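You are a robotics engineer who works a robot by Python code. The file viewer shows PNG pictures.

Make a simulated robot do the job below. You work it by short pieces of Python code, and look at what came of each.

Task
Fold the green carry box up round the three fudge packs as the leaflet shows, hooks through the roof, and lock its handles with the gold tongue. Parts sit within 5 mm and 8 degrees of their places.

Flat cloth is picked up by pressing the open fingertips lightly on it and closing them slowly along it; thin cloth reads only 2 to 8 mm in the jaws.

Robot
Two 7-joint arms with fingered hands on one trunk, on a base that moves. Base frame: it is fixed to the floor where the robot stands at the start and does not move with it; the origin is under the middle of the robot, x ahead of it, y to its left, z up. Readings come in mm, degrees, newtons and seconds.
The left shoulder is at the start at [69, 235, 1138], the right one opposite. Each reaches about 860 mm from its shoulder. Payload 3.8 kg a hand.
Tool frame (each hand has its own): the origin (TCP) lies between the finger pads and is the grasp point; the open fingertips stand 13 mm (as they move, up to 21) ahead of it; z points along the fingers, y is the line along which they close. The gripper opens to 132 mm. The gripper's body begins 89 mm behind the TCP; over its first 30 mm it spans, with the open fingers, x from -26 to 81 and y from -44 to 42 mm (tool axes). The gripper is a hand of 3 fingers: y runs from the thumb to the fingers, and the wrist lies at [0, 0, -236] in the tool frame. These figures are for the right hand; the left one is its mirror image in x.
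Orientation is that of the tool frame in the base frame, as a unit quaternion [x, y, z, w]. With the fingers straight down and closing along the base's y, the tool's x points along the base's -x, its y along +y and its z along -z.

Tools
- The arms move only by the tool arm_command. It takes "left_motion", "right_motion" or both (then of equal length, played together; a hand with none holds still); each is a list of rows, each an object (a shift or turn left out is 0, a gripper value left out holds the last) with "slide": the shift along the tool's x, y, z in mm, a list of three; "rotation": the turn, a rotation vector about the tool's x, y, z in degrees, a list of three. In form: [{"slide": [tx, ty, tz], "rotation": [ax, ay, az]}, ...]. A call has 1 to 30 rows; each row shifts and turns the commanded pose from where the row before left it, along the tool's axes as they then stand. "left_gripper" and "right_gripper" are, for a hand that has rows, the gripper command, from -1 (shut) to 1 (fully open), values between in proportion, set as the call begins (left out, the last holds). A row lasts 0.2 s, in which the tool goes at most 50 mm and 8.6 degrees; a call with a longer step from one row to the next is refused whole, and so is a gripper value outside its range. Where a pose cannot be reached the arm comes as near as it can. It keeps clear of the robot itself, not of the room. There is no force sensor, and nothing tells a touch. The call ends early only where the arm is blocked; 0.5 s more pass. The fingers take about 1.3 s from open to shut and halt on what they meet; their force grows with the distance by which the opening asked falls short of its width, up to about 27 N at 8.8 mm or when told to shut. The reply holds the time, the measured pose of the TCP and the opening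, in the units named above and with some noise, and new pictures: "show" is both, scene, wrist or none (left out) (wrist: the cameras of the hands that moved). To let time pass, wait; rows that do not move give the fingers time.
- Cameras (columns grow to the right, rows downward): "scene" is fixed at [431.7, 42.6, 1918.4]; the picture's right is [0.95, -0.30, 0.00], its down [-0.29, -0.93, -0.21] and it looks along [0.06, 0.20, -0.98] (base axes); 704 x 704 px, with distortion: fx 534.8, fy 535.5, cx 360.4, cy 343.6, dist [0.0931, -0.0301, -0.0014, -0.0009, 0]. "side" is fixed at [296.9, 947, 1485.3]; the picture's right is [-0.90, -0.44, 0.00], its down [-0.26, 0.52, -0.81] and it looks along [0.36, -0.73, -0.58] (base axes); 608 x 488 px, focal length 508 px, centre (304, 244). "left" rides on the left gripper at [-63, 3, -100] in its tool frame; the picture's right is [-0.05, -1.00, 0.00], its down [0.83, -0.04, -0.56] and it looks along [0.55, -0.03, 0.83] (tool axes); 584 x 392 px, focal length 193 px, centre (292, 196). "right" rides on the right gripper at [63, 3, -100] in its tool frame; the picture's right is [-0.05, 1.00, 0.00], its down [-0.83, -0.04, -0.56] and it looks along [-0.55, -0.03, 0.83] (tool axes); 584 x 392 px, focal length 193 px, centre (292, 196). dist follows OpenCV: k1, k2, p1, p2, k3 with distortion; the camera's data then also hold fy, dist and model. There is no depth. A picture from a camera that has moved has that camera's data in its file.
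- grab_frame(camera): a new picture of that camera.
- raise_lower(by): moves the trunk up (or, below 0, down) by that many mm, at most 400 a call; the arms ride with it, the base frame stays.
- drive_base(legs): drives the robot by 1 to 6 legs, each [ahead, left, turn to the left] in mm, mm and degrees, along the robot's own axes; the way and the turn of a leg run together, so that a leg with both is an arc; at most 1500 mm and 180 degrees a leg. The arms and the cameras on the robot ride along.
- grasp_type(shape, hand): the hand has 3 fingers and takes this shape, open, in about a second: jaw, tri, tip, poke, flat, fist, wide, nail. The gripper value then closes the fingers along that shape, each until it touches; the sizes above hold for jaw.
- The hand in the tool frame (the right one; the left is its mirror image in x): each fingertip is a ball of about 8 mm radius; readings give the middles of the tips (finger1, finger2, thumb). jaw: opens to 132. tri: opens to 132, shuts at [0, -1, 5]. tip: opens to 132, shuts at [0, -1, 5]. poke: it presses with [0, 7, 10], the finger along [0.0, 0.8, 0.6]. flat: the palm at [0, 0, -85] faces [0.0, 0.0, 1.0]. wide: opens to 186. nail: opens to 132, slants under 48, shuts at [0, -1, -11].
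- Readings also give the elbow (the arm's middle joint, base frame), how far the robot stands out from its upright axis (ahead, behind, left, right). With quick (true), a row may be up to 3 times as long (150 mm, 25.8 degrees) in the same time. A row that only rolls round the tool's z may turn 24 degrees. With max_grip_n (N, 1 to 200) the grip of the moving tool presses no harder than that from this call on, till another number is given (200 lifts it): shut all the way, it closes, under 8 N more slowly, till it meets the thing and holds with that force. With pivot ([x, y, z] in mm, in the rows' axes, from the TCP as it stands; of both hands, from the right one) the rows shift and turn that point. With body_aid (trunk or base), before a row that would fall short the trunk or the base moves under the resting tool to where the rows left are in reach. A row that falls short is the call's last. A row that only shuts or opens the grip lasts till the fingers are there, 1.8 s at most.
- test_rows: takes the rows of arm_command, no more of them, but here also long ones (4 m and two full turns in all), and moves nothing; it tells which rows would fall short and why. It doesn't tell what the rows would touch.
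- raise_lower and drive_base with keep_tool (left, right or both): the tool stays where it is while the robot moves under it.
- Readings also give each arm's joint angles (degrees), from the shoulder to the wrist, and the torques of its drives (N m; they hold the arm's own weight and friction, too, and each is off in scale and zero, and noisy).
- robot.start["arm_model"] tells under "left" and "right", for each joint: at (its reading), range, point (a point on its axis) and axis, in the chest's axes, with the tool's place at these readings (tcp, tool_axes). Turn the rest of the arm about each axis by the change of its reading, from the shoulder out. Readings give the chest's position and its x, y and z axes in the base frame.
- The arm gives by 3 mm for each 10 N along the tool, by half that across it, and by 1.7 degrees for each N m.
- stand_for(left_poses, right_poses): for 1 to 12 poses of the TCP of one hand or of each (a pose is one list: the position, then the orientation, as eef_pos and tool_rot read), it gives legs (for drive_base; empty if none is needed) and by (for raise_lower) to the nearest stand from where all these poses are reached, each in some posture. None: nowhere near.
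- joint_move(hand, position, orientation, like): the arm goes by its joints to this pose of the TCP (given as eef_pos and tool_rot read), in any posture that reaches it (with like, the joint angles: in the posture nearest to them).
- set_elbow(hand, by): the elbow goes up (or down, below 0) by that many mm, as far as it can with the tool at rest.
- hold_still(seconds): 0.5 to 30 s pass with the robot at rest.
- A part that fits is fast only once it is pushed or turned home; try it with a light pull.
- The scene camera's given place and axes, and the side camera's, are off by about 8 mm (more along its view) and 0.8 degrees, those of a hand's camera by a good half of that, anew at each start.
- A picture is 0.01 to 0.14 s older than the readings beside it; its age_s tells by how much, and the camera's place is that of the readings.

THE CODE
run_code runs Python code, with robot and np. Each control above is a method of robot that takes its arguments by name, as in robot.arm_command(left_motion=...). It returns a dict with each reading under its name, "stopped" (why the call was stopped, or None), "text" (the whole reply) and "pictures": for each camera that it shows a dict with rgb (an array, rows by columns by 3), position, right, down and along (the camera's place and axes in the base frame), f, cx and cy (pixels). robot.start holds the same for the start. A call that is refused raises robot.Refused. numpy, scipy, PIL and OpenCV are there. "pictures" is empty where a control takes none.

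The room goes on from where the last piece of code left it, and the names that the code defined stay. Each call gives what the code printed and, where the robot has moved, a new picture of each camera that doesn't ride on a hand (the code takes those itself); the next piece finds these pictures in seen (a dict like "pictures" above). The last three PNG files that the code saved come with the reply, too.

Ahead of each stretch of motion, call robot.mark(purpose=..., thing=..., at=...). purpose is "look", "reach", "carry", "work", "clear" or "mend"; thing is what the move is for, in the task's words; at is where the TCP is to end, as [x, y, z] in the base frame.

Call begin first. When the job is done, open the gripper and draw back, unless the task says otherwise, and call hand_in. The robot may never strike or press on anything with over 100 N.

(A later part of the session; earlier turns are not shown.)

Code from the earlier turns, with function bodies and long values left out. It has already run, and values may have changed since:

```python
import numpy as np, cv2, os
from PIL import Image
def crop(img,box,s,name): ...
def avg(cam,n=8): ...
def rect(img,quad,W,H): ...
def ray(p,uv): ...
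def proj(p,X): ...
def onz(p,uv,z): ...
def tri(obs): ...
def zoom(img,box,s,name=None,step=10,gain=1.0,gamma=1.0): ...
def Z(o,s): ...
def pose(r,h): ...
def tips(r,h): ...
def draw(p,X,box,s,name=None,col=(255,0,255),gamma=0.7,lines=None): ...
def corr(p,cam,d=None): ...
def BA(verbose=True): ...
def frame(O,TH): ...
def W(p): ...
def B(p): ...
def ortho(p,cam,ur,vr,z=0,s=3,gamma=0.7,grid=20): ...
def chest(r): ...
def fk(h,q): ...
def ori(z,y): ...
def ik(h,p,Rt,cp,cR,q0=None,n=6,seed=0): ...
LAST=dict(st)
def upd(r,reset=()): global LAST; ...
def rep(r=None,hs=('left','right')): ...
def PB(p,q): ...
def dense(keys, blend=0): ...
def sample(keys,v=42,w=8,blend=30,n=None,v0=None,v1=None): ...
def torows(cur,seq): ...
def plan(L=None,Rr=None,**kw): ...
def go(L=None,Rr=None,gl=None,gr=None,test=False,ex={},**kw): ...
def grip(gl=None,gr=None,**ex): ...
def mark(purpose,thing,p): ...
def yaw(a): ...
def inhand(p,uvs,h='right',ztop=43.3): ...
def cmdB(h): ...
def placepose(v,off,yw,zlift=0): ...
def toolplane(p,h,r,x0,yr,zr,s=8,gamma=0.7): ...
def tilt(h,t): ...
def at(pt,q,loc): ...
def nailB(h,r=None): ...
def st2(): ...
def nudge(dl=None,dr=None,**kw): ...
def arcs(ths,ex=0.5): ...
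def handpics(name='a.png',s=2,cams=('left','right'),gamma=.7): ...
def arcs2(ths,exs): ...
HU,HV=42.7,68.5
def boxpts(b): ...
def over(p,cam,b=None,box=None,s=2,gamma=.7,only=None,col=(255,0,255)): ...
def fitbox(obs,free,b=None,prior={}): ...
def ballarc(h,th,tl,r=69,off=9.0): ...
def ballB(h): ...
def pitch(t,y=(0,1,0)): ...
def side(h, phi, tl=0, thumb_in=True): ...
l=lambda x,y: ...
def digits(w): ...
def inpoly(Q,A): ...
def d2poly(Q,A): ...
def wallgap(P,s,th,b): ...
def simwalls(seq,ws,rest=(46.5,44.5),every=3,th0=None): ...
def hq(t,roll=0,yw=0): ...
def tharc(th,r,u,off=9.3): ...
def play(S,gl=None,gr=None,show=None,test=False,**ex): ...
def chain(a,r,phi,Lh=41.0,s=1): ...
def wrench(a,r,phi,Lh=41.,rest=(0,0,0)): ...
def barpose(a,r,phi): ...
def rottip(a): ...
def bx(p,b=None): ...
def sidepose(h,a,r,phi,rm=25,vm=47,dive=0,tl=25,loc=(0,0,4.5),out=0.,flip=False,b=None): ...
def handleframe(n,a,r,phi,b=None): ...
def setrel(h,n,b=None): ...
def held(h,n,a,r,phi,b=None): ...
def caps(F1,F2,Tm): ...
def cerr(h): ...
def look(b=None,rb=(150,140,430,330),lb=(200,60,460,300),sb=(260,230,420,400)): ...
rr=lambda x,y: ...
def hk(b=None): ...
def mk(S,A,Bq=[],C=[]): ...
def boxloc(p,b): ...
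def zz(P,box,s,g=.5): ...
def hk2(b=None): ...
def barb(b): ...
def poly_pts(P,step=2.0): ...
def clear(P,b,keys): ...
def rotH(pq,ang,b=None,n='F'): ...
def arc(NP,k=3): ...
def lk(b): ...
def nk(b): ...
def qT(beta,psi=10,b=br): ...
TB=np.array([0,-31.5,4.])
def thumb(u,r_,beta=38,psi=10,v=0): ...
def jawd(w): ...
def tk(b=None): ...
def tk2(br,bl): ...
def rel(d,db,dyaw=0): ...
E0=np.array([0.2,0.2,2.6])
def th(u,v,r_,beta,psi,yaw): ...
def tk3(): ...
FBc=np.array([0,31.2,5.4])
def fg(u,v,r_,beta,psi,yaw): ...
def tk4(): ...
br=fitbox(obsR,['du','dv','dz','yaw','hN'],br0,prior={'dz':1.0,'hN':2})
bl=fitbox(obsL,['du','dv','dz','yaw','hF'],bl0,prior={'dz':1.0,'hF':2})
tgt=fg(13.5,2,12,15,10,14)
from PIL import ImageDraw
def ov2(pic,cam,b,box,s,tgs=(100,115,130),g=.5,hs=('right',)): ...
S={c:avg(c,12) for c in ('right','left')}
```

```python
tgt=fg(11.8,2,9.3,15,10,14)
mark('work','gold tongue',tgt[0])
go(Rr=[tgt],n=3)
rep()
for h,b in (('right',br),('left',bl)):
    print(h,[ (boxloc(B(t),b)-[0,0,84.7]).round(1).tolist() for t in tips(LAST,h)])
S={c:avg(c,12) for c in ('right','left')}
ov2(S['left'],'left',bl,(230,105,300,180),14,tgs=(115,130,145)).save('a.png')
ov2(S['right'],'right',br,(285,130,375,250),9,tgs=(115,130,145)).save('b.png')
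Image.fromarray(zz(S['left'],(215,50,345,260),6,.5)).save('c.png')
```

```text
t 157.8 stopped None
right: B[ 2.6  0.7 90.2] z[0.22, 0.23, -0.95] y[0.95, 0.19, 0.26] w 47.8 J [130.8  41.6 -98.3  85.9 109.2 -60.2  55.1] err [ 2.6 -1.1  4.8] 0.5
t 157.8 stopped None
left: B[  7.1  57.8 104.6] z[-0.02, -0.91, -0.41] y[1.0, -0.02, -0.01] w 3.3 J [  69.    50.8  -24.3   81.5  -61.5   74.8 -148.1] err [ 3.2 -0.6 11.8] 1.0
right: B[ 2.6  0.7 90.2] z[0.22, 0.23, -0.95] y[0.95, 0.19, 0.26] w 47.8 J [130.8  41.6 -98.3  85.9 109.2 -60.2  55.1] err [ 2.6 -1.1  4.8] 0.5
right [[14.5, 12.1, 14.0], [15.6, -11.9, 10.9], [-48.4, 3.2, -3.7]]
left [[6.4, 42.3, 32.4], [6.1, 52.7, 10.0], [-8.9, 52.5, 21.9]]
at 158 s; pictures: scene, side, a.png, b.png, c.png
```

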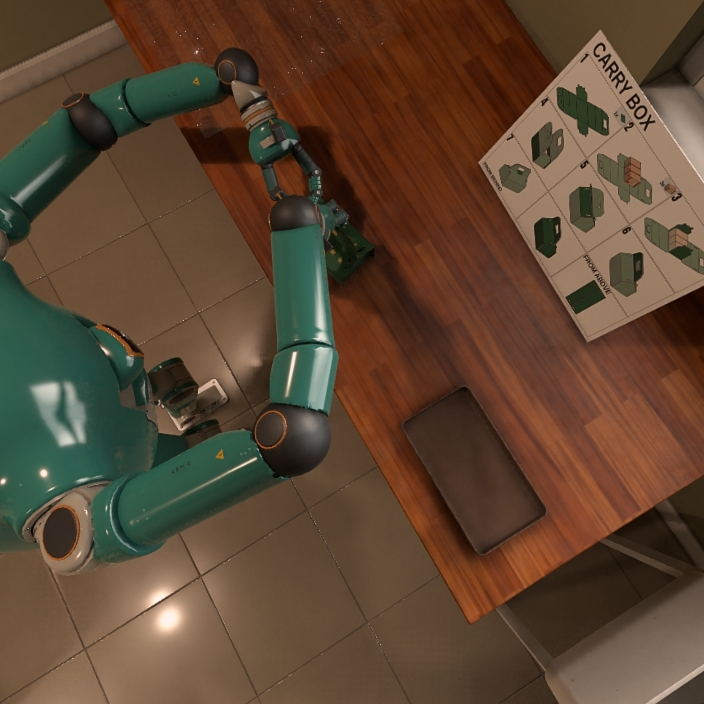

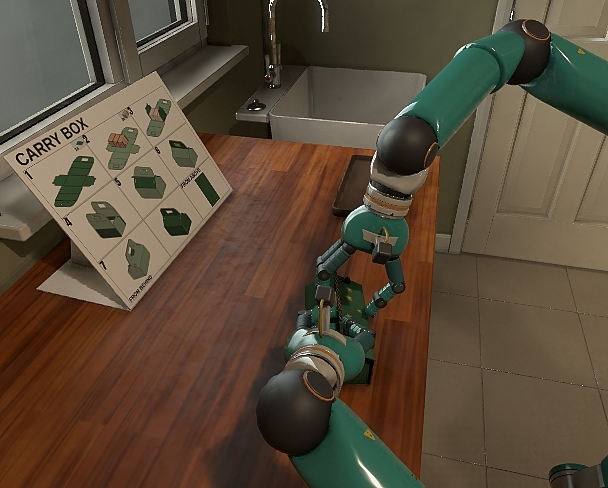

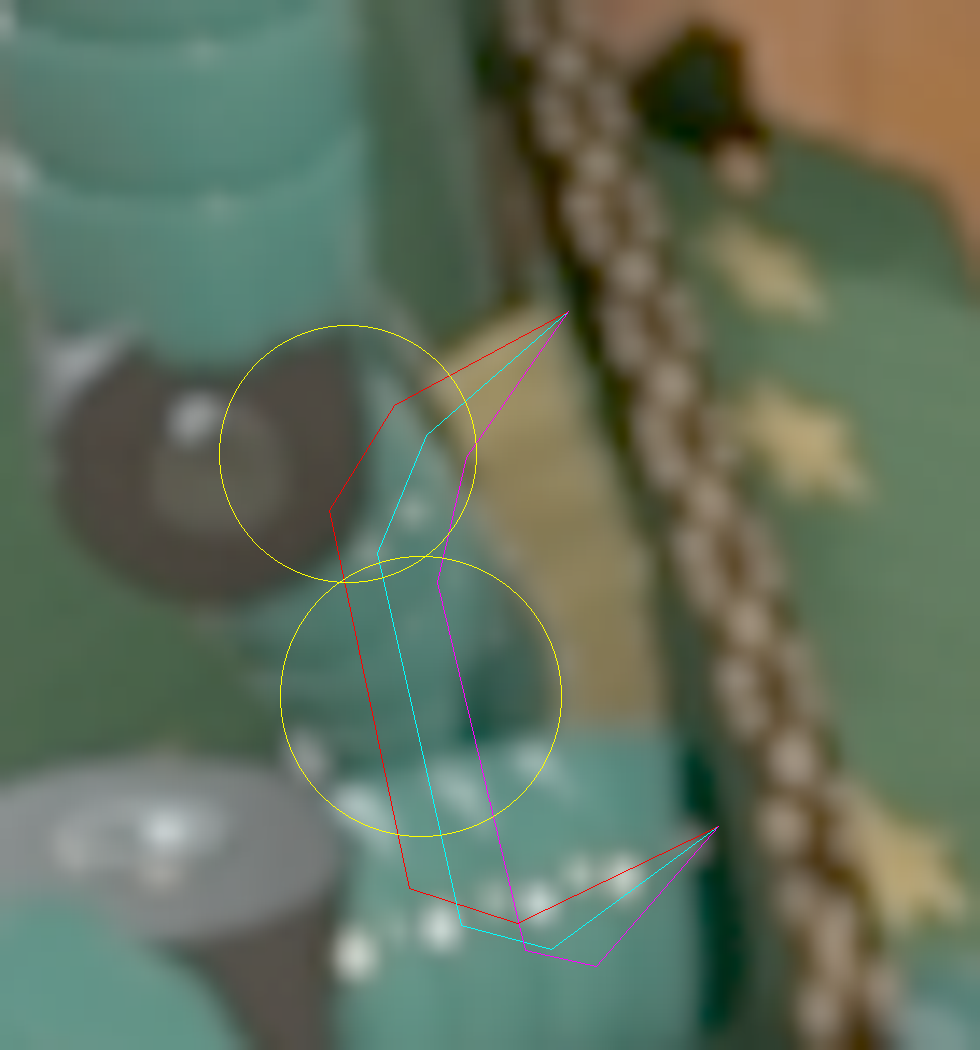

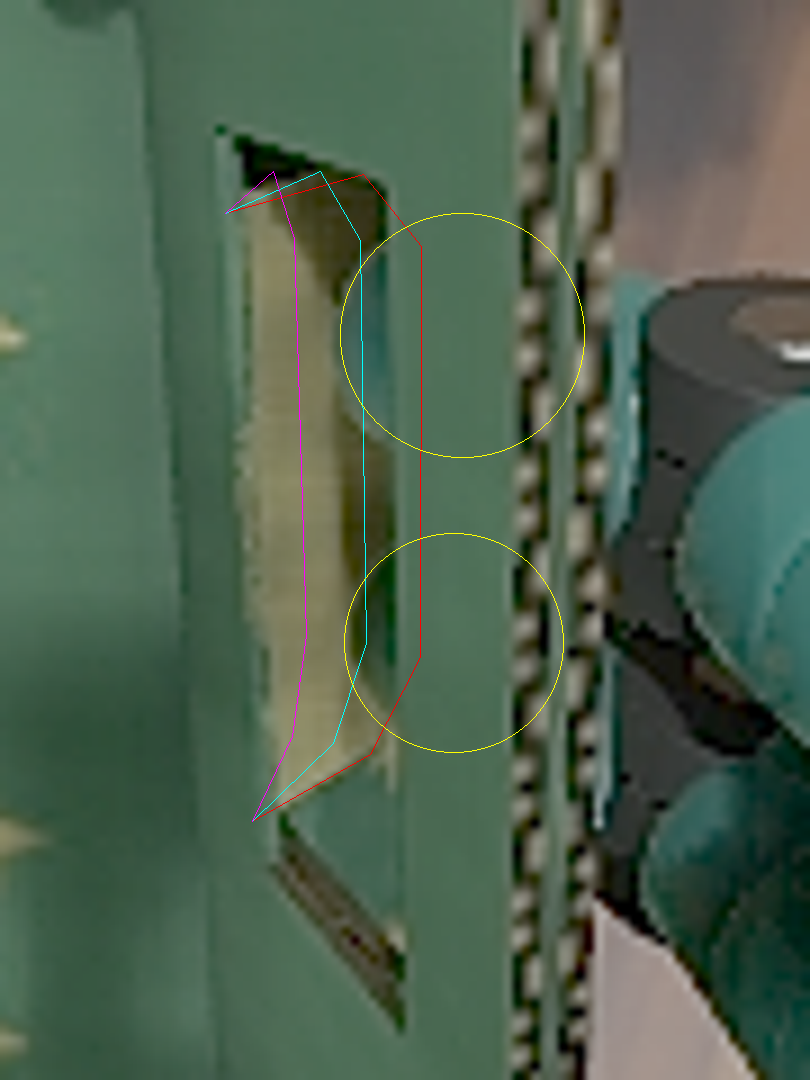

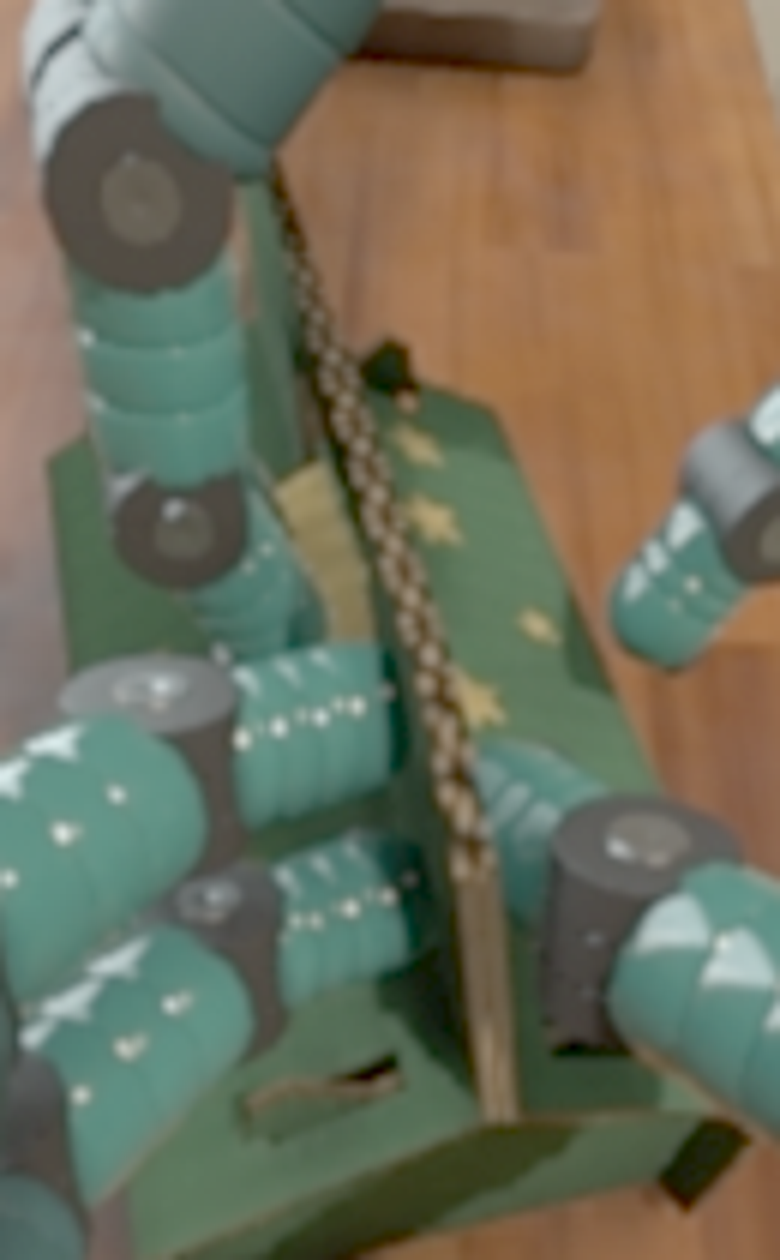

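```python
import os
print(sorted([(f,os.path.getsize(f)) for f in os.listdir('.') if os.path.isfile(f)]))
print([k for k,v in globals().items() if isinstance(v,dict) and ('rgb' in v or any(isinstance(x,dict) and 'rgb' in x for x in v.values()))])
A=avg('side',60); C=avg('scene',60)
def up(P,box,s,g=.8):
    x0,y0,x1,y1=box; im=np.clip(P['rgb'][y0:y1,x0:x1].astype(float),0,255)
    im=(im-im.min())/(im.max()-im.min()); im=(im**g*255).astype(np.uint8)
    return Image.fromarray(im).resize(((x1-x0)*s,(y1-y0)*s),Image.LANCZOS)
up(A,(112,230,164,290),18).save('a.png')
up(C,(492,152,540,200),20).save('b.png')
up(A,(0,60,240,320),4).save('c.png')
```

```text
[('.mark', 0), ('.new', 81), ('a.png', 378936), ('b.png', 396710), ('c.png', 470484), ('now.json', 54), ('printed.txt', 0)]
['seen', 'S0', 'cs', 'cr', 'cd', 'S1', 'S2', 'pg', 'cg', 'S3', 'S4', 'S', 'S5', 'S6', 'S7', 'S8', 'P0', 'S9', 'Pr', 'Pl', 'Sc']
at 158 s; pictures: a.png, b.png, c.png
```

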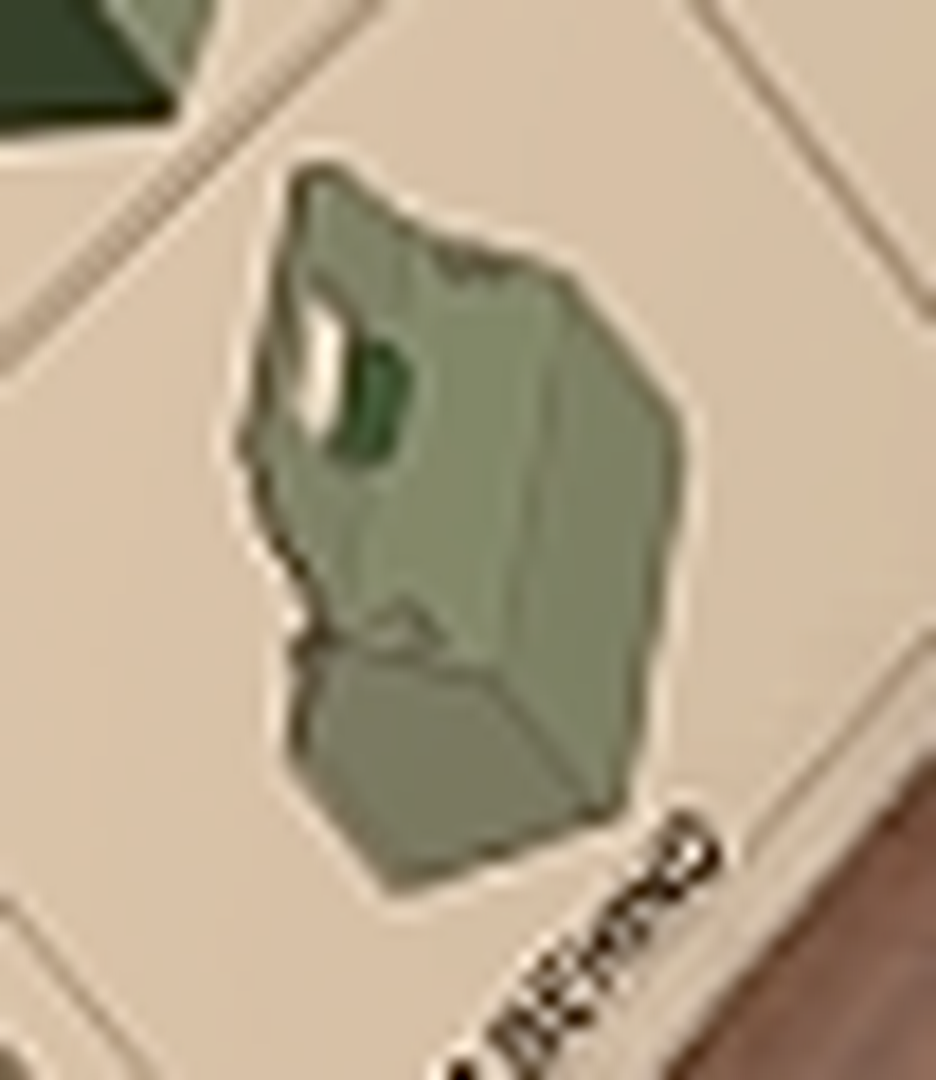

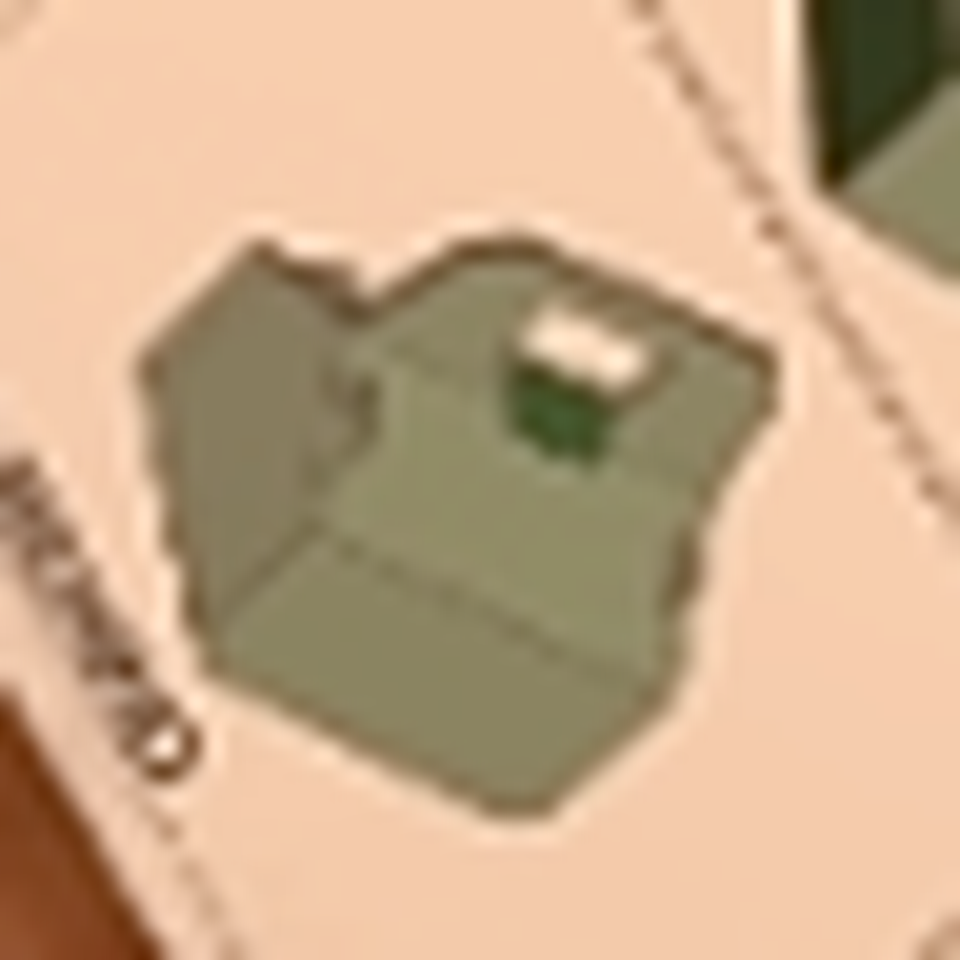

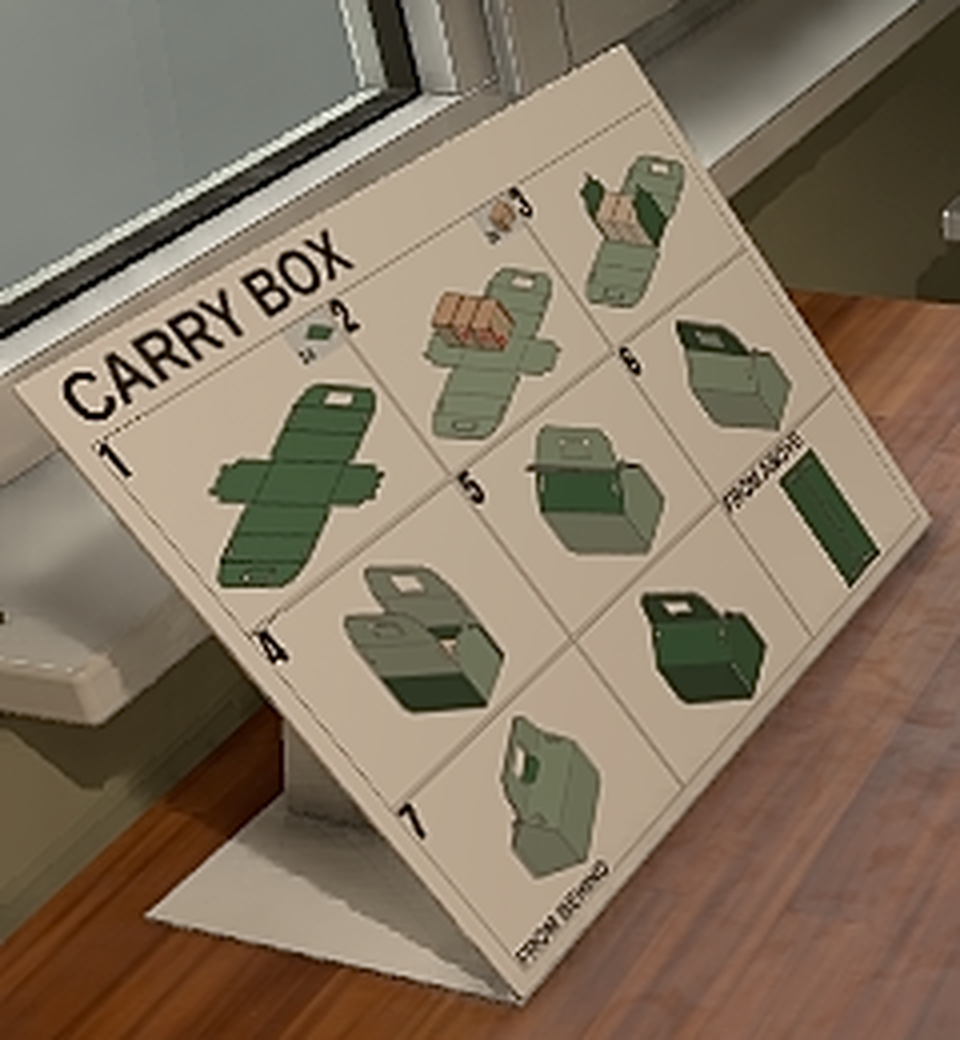

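```python
def fit7(P,box,s,pts,name,tgs=(90,110,130,150)):
    # model points: far side u=+, visible end v=sv
    b=dict(br,du=0,dv=0,dz=0,yaw=0,wN=90,wF=90,rN=60,rF=60,hN=-60,hF=-60)
    o=boxpts(b)
    M={'f1':[HU,72,0],'f2':[HU,-72,0],'n1':[-HU,72,0],'ne1':o['rN'][0],'fe1':o['rF'][0],'fe2':o['rF'][3],'r1':o['rF'][1],'r2':o['rF'][2],'h1':o['hF'][2],'h2':o['hF'][3]}
    X=np.array([list(M[k])+[1] for k in pts]); Y=np.array([pts[k] for k in pts],float)
    Am=np.linalg.lstsq(X,Y,rcond=None)[0]; print((X@Am-Y).round(0).tolist())
    f=lambda Q:[tuple(x) for x in np.c_[Q,np.ones(len(Q))]@Am]
    im=up(P,box,s); d=ImageDraw.Draw(im)
    for k in ('wF','rF','hF','oF','oN'):
        d.line(f(np.vstack([o[k],o[k][:1]])),fill=(255,255,0),width=1)
    for tg,col in zip(tgs,[(255,0,0),(0,255,255),(255,0,255),(255,255,255)]):
        d.line(f(boxpts(dict(b,tg=tg))['tg']),fill=col,width=1)
    im.save(name); return Am,b
print(HU,HV)
A1,b7=fit7(C,(492,152,540,200),20,{'f1':(205,665),'f2':(530,822),'n1':(138,365),'ne1':(258,240),'fe1':(322,522),'fe2':(682,700),'r1':(350,330),'r2':(712,497),'h1':(520,235),'h2':(775,355)},'a.png')
A2,_=fit7(A,(112,230,164,290),18,{'f1':(622,815),'f2':(685,430),'n1':(395,890),'ne1':(287,750),'fe1':(495,682),'fe2':(565,275),'r1':(335,640),'r2':(412,225),'h1':(243,440),'h2':(297,172)},'b.png')
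```

```text
42.7 68.5
[[-8.0, -0.0], [2.0, 2.0], [-3.0, 8.0], [5.0, -8.0], [3.0, 2.0], [5.0, -4.0], [2.0, -10.0], [2.0, -4.0], [2.0, 9.0], [-11.0, 4.0]]
[[-3.0, 5.0], [1.0, 8.0], [8.0, -1.0], [-9.0, -7.0], [-1.0, -7.0], [2.0, -14.0], [-1.0, 3.0], [-6.0, 4.0], [7.0, 8.0], [2.0, 0.0]]
at 158 s; pictures: a.png, b.png
```

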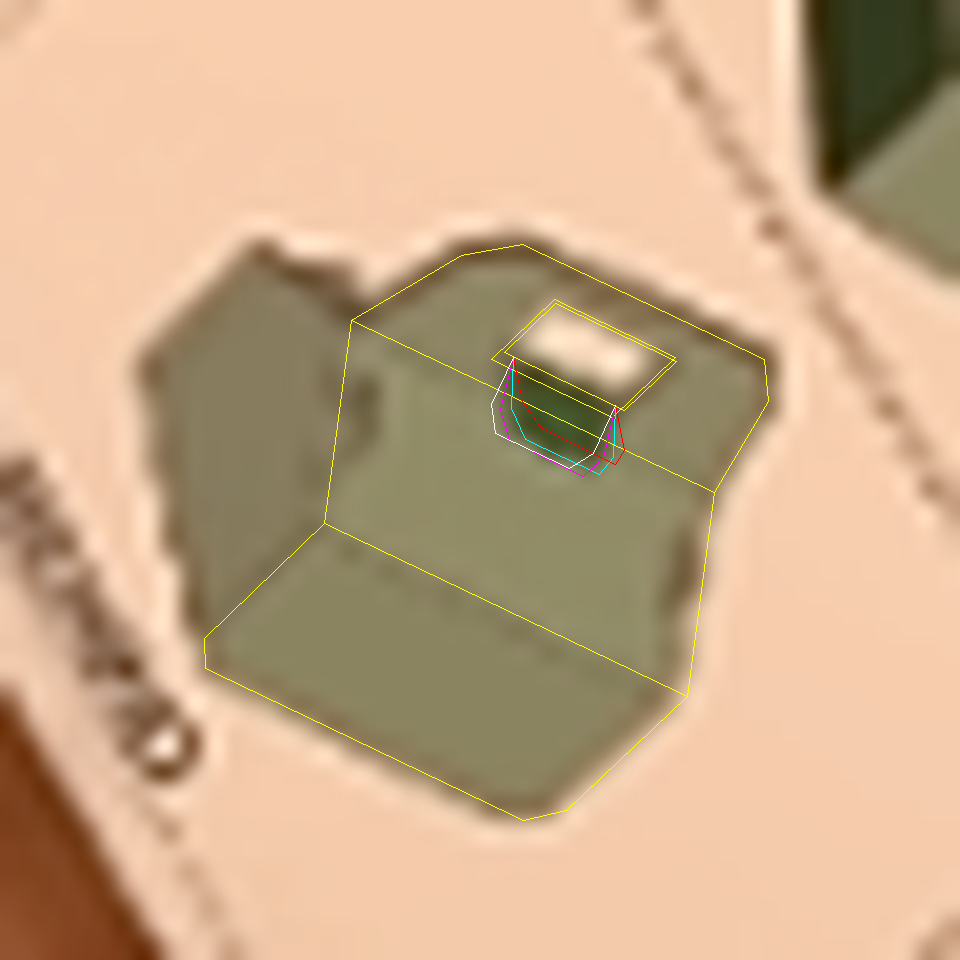

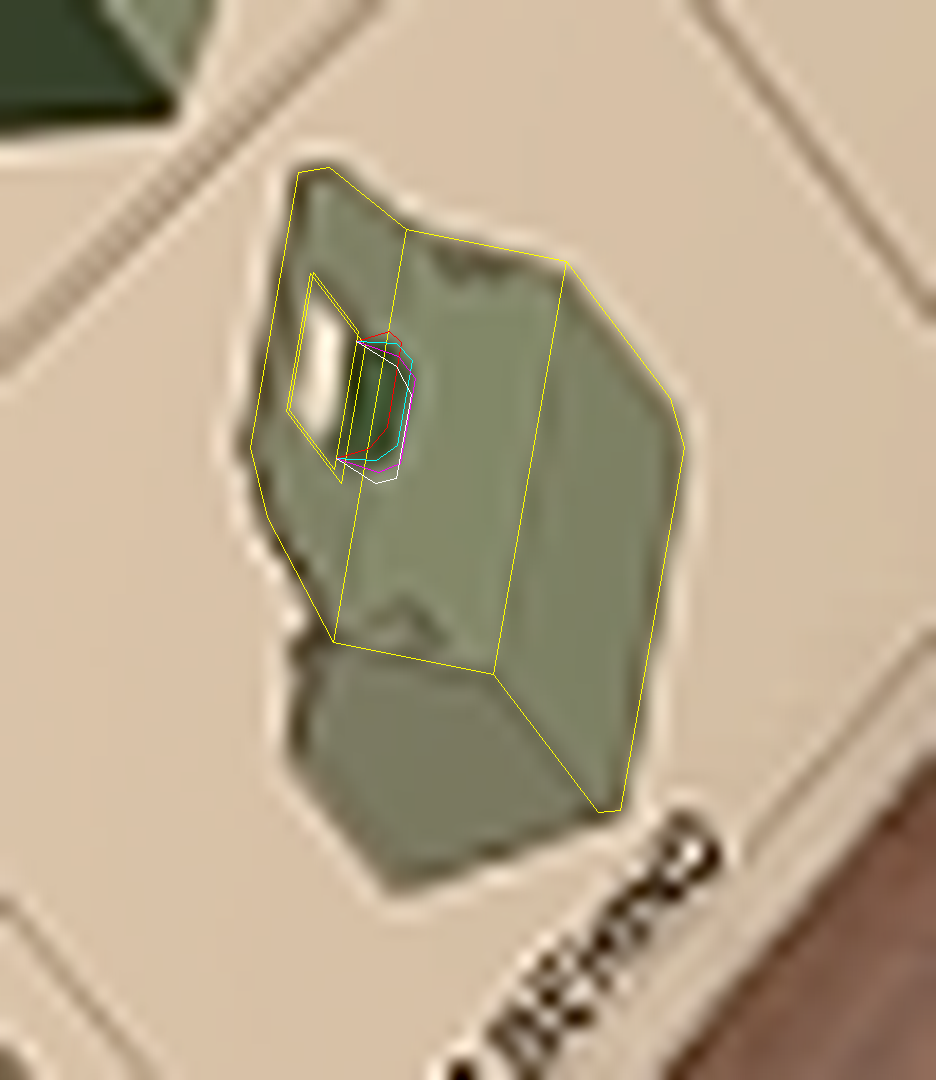

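```python
import cv2
from scipy.ndimage import gaussian_filter
from scipy.optimize import minimize
def masks(Am,tg,box,s0,ss=12,L=19,wt=22,rh=13,lw=0.5):
    x0,y0,x1,y1=box; Wd,Hh=(x1-x0)*ss,(y1-y0)*ss
    b=dict(b7,tg=tg); o=boxpts(b)
    f=lambda Q:np.round(((np.c_[Q,np.ones(len(Q))]@Am)/s0*ss-.5)*16).astype(np.int32)
    lab=np.zeros((Hh,Wd),np.uint8)
    def poly(Q,c,edge=True):
        cv2.fillPoly(lab,[f(np.array(Q))],c,shift=4)
    def edge(Q,c=7): cv2.polylines(lab,[f(np.array(Q))],True,c,max(1,int(round(lw*ss))),shift=4)
    sv=1
    ew=[[-HU,HV,0],[-HU,HV,60],[0,HV,84],[HU,HV,60],[HU,HV,0]]
    poly(o['rN'],2); poly(ew,1); poly(o['wF'],3); poly(o['rF'],2); poly(o['hF'],4)
    poly(o['oN'],0)
    a=np.radians(tg); dd=np.array([np.sin(a),0,np.cos(a)]); p0=(o['oN'][0]+o['oN'][3])/2+[0,0,rh-13]
    T=[p0+r*dd+[0,v,0] for r,v in [(0,wt),(L-6,wt),(L,wt-6),(L,-wt+6),(L-6,-wt),(0,-wt)]]
    poly(T,5)
    edge(o['hF'][[0,1,2,3,4,5]]); edge(o['oF'][:4],6) if False else None
    return lab
def synth(lab,ss,sig):
    H,Wd=lab.shape; out=[]
    for k in (0,1,2,3,4,5,7):
        m=(lab==k).astype(np.float32)
        m=cv2.GaussianBlur(m,(0,0),sig*ss)
        out.append(m.reshape(H//ss,ss,Wd//ss,ss).mean((1,3)))
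    return np.stack(out,-1)
def cost(x,P,box,s0,A0,tg,ret=False,**kw):
    Am=A0.copy(); Am[:3]+=x[:6].reshape(3,2)*0.05; Am[3]+=x[6:8]*4
    lab=masks(Am,tg,box,s0,**kw); m1=synth(lab,12,.35); m2=synth(lab,12,1.0)
    im=P['rgb'][box[1]:box[3],box[0]:box[2]].astype(float)
    Mm=m1+x[8]*(m1-m2)
    msk=cv2.dilate(((m1[...,0]<.98)).astype(np.uint8),np.ones((3,3)))>0
    X=Mm[msk]; Y=im[msk]; co=np.linalg.lstsq(X,Y,rcond=None)[0]; r=X@co-Y
    if ret: return Mm@co,im,Am
    return np.sqrt(r**2+25).sum()
res={}
for nm,P,box,s0,A0 in (('scene',C,(492,152,540,200),20,A1),('side',A,(112,230,164,290),18,A2)):
    x=np.zeros(9); x[8]=.8
    r=minimize(cost,x,args=(P,box,s0,A0,120),method='Powell',options=dict(maxiter=4,xtol=.03,ftol=1e-3)); x=r.x
    res[nm]=x
    print(nm,x.round(2),[(tg,round(cost(x,P,box,s0,A0,tg)-r.fun)) for tg in range(90,151,5)])
    sy,im,Am=cost(x,P,box,s0,A0,120,ret=True)
    Image.fromarray(np.clip(np.hstack([sy,im])*1.3,0,255).astype(np.uint8)).resize((im.shape[1]*24,im.shape[0]*12),Image.NEAREST).save({'scene':'a.png','side':'b.png'}[nm])
```

```text
scene [ 1.8  4.2 -0.1  0.8  1.  -0.9 -1.8 -0.3  0.4] [(90, 529), (95, 361), (100, 211), (105, 100), (110, 21), (115, 1), (120, 0), (125, 25), (130, 70), (135, 119), (140, 177), (145, 223), (150, 248)]
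side [ 1.8 -1.4  0.5  1.1 -0.6 -1.5 -0.3  2.8  1.3] [(90, 715), (95, 487), (100, 277), (105, 66), (110, -84), (115, -95), (120, 0), (125, 143), (130, 265), (135, 371), (140, 435), (145, 552), (150, 601)]
at 158 s; pictures: a.png, b.png
```

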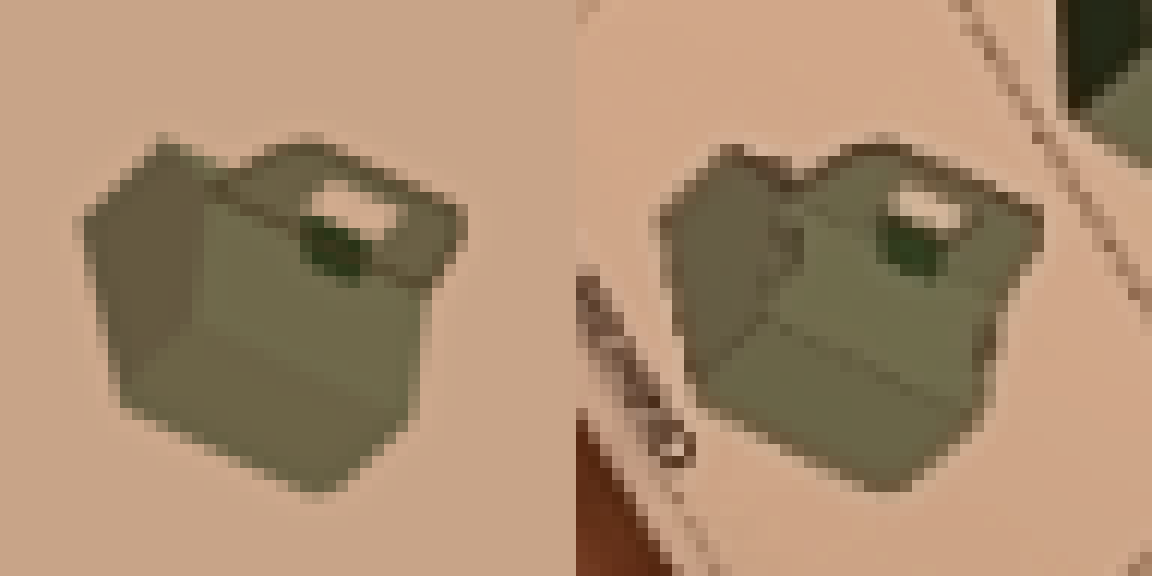

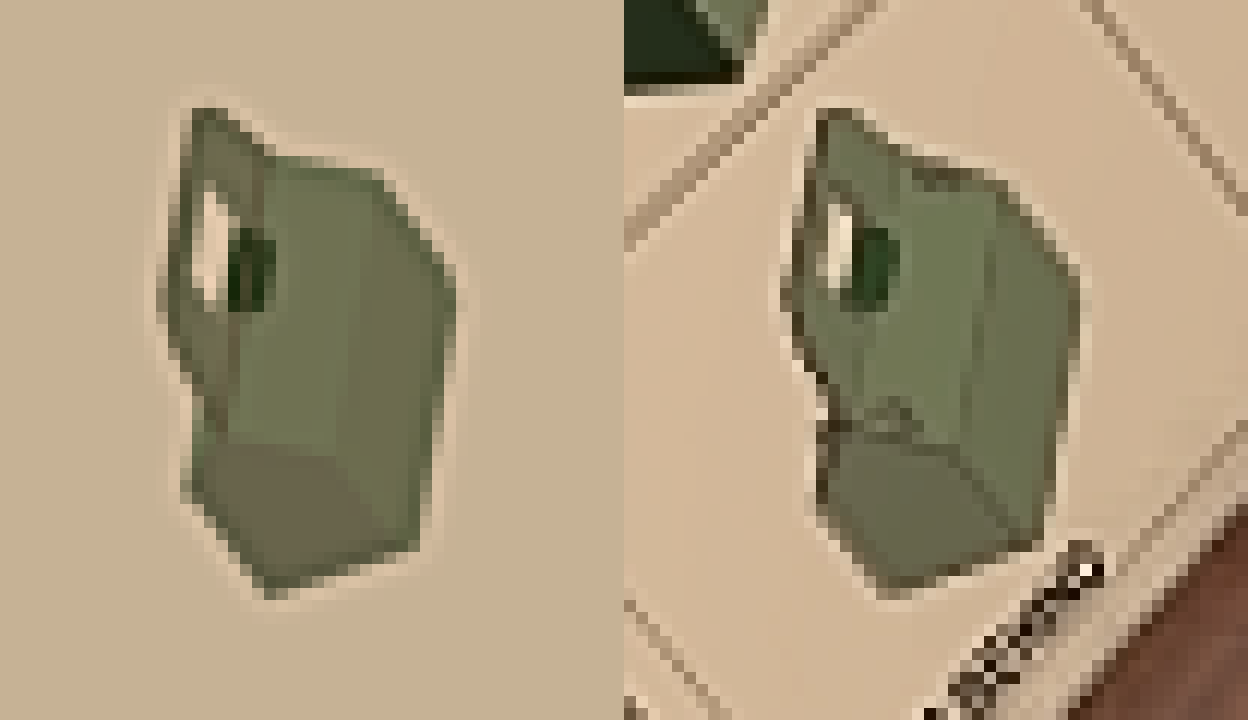

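```python
Sa={c:avg(c,16) for c in ('right','left')}
tgt=fg(12.3,2,6.0,15,10,14)
mark('work','gold tongue',tgt[0])
go(Rr=[tgt],n=3)
rep()
for h,b in (('right',br),('left',bl)):
    print(h,[ (boxloc(B(t),b)-[0,0,84.7]).round(1).tolist() for t in tips(LAST,h)])
S={c:avg(c,16) for c in ('right','left')}
Image.fromarray(np.hstack([np.array(ov2(Sa['left'],'left',bl,(245,110,290,170),14,tgs=(115,130),hs=())),np.array(ov2(S['left'],'left',bl,(245,110,290,170),14,tgs=(115,130),hs=()))])).save('a.png')
ov2(S['right'],'right',br,(295,130,385,260),9,tgs=(100,115,130)).save('b.png')
Image.fromarray(zz(S['left'],(215,50,345,260),6,.5)).save('c.png')
```

```text
t 158.7 stopped None
right: B[ 2.5  0.5 88.6] z[0.22, 0.23, -0.95] y[0.95, 0.19, 0.26] w 46.7 J [130.6  41.6 -98.3  86.  108.9 -60.   55.2] err [ 2.  -1.4  6.5] 0.5
t 158.7 stopped None
left: B[  7.   57.8 104.6] z[-0.02, -0.91, -0.41] y[1.0, -0.02, -0.01] w 3.3 J [  69.    50.8  -24.3   81.5  -61.6   74.8 -148.1] err [ 3.1 -0.6 11.8] 1.0
right: B[ 2.5  0.5 88.6] z[0.22, 0.23, -0.95] y[0.95, 0.19, 0.26] w 46.7 J [130.6  41.6 -98.3  86.  108.9 -60.   55.2] err [ 2.  -1.4  6.5] 0.5
right [[14.3, 12.0, 12.4], [14.0, -11.1, 7.5], [-48.5, 3.0, -5.3]]
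left [[6.3, 42.3, 32.4], [6.0, 52.7, 10.0], [-9.0, 52.5, 21.9]]
at 159 s; pictures: scene, side, a.png, b.png, c.png
```

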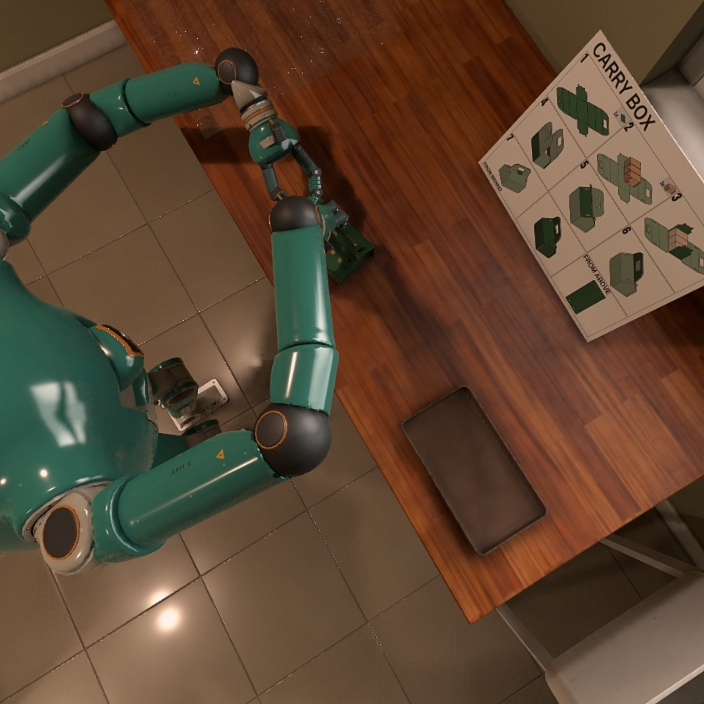

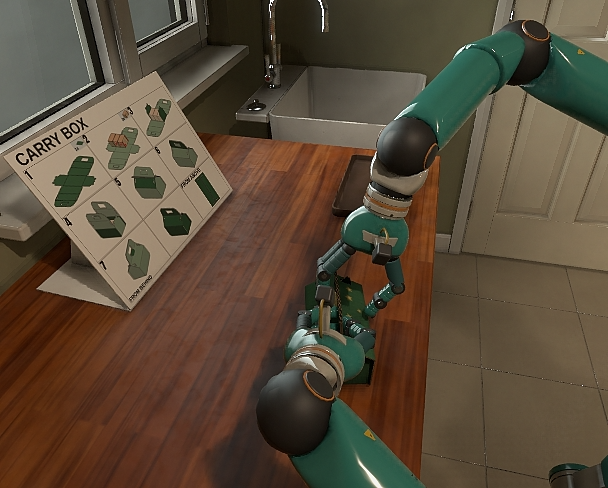

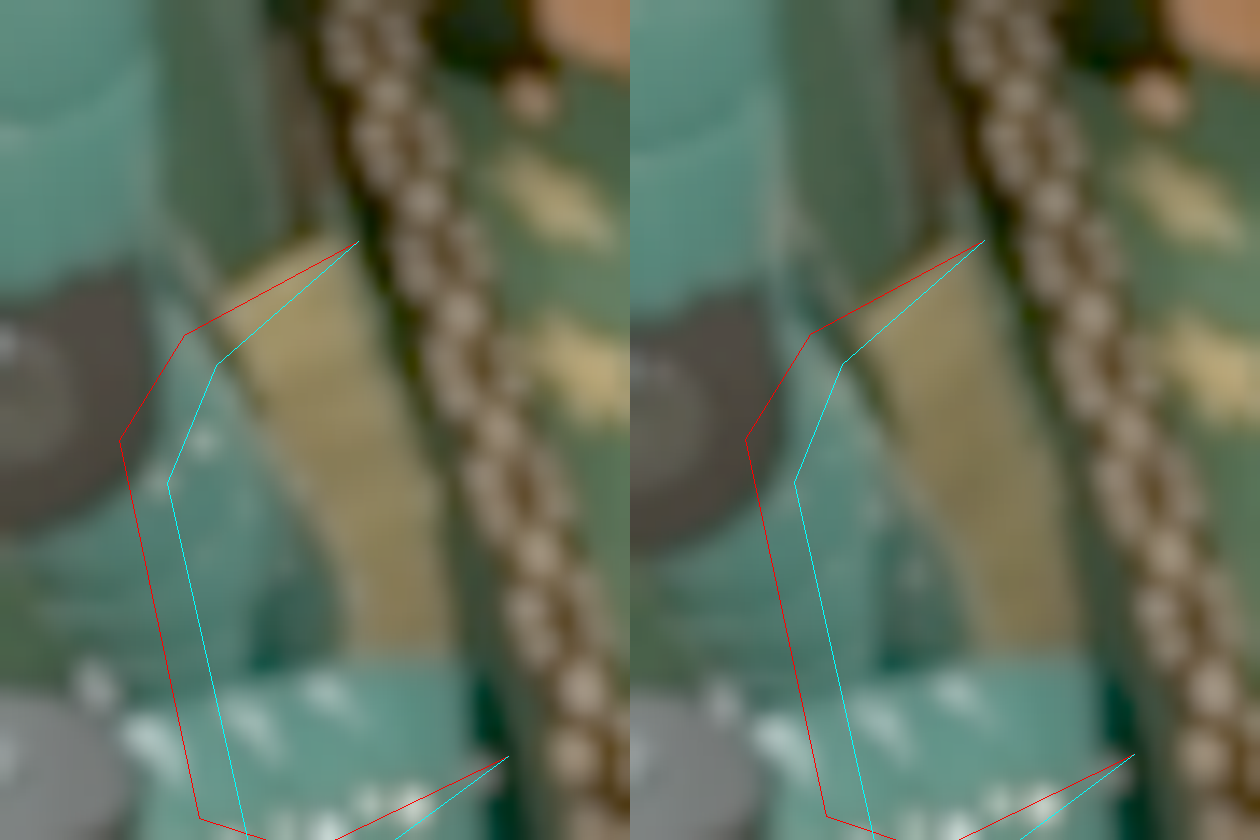

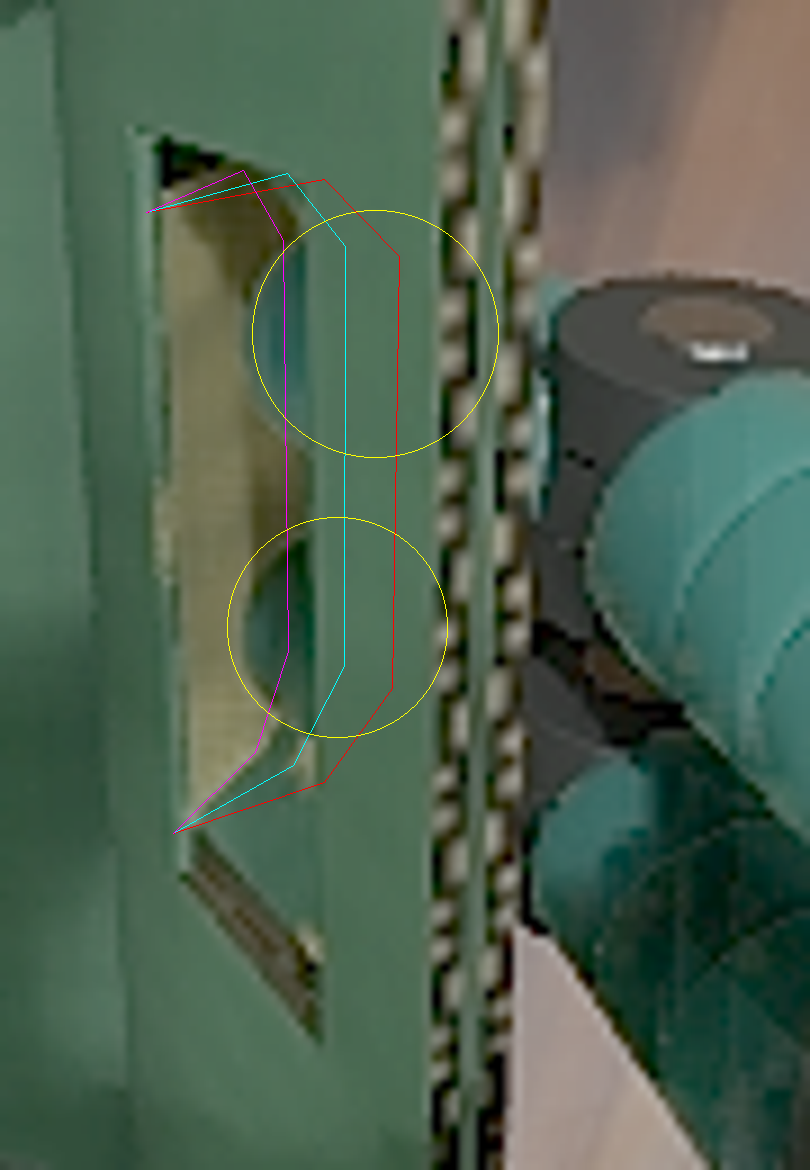

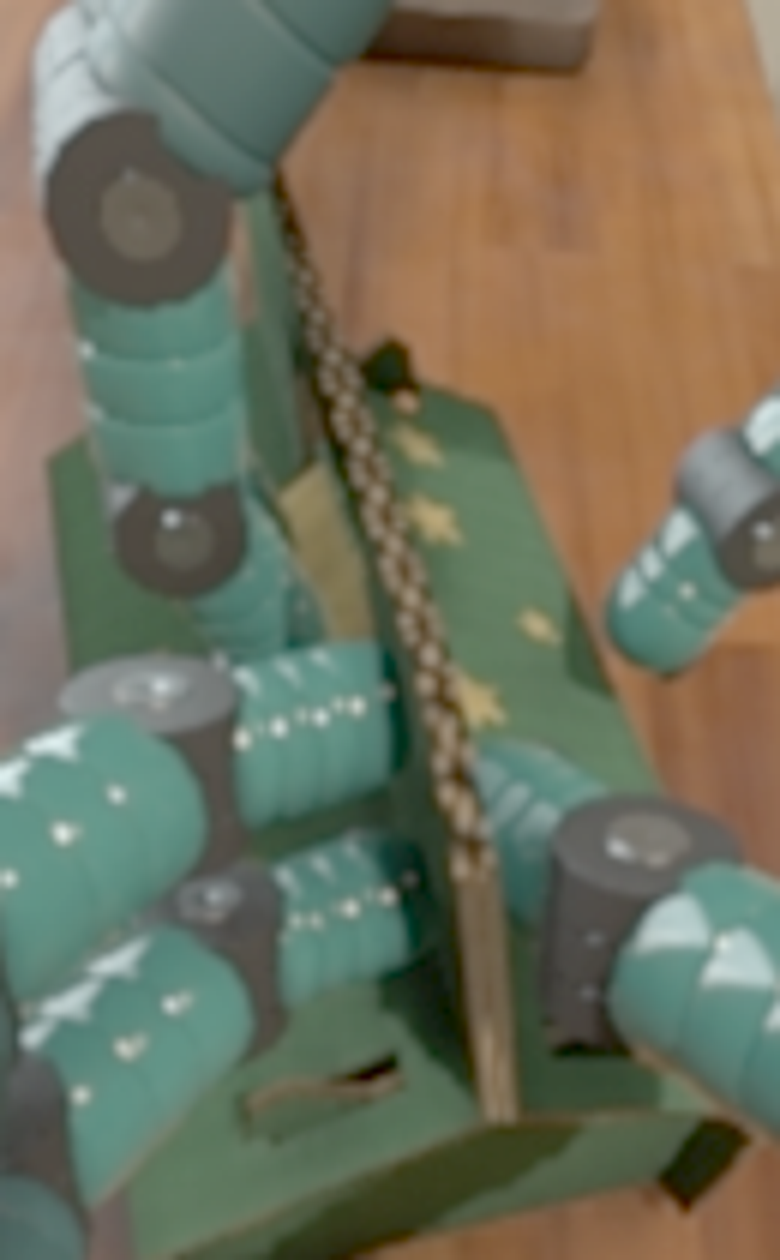

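```python
tgt=fg(20,0,40,15,10,14)
mark('clear','gold tongue',tgt[0])
go(Rr=[tgt],v=50)
rep()
for h,b in (('right',br),('left',bl)):
    print(h,[ (boxloc(B(t),b)-[0,0,84.7]).round(1).tolist() for t in tips(LAST,h)])
S={c:avg(c,16) for c in ('right','left')}
ov2(S['left'],'left',bl,(235,110,295,175),15,tgs=(100,115,130),hs=()).save('a.png')
ov2(S['right'],'right',br,(265,130,345,240),10,tgs=(100,115,130),hs=()).save('b.png')
Image.fromarray(zz(S['left'],(235,110,295,175),15,.6)).save('c.png')
```

```text
t 159.4 stopped None
right: B[  9.5   0.4 115.3] z[0.21, 0.23, -0.95] y[0.95, 0.19, 0.25] w 46.0 J [131.6  41.1 -96.   81.7 111.5 -64.4  51.9] err [ 1.  -1.4 -0.8] 0.2
t 159.4 stopped None
left: B[  7.   57.8 104.6] z[-0.02, -0.91, -0.41] y[1.0, -0.02, -0.01] w 3.3 J [  69.    50.8  -24.3   81.6  -61.5   74.8 -148.1] err [ 3.1 -0.6 11.8] 0.8
right: B[  9.5   0.4 115.3] z[0.21, 0.23, -0.95] y[0.95, 0.19, 0.25] w 46.0 J [131.6  41.1 -96.   81.7 111.5 -64.4  51.9] err [ 1.  -1.4 -0.8] 0.2
right [[21.1, 10.2, 38.8], [18.3, -13.3, 34.7], [-41.9, 1.3, 21.7]]
left [[6.3, 42.3, 32.4], [6.1, 52.7, 10.0], [-9.0, 52.5, 21.9]]
at 159 s; pictures: scene, side, a.png, b.png, c.png
```

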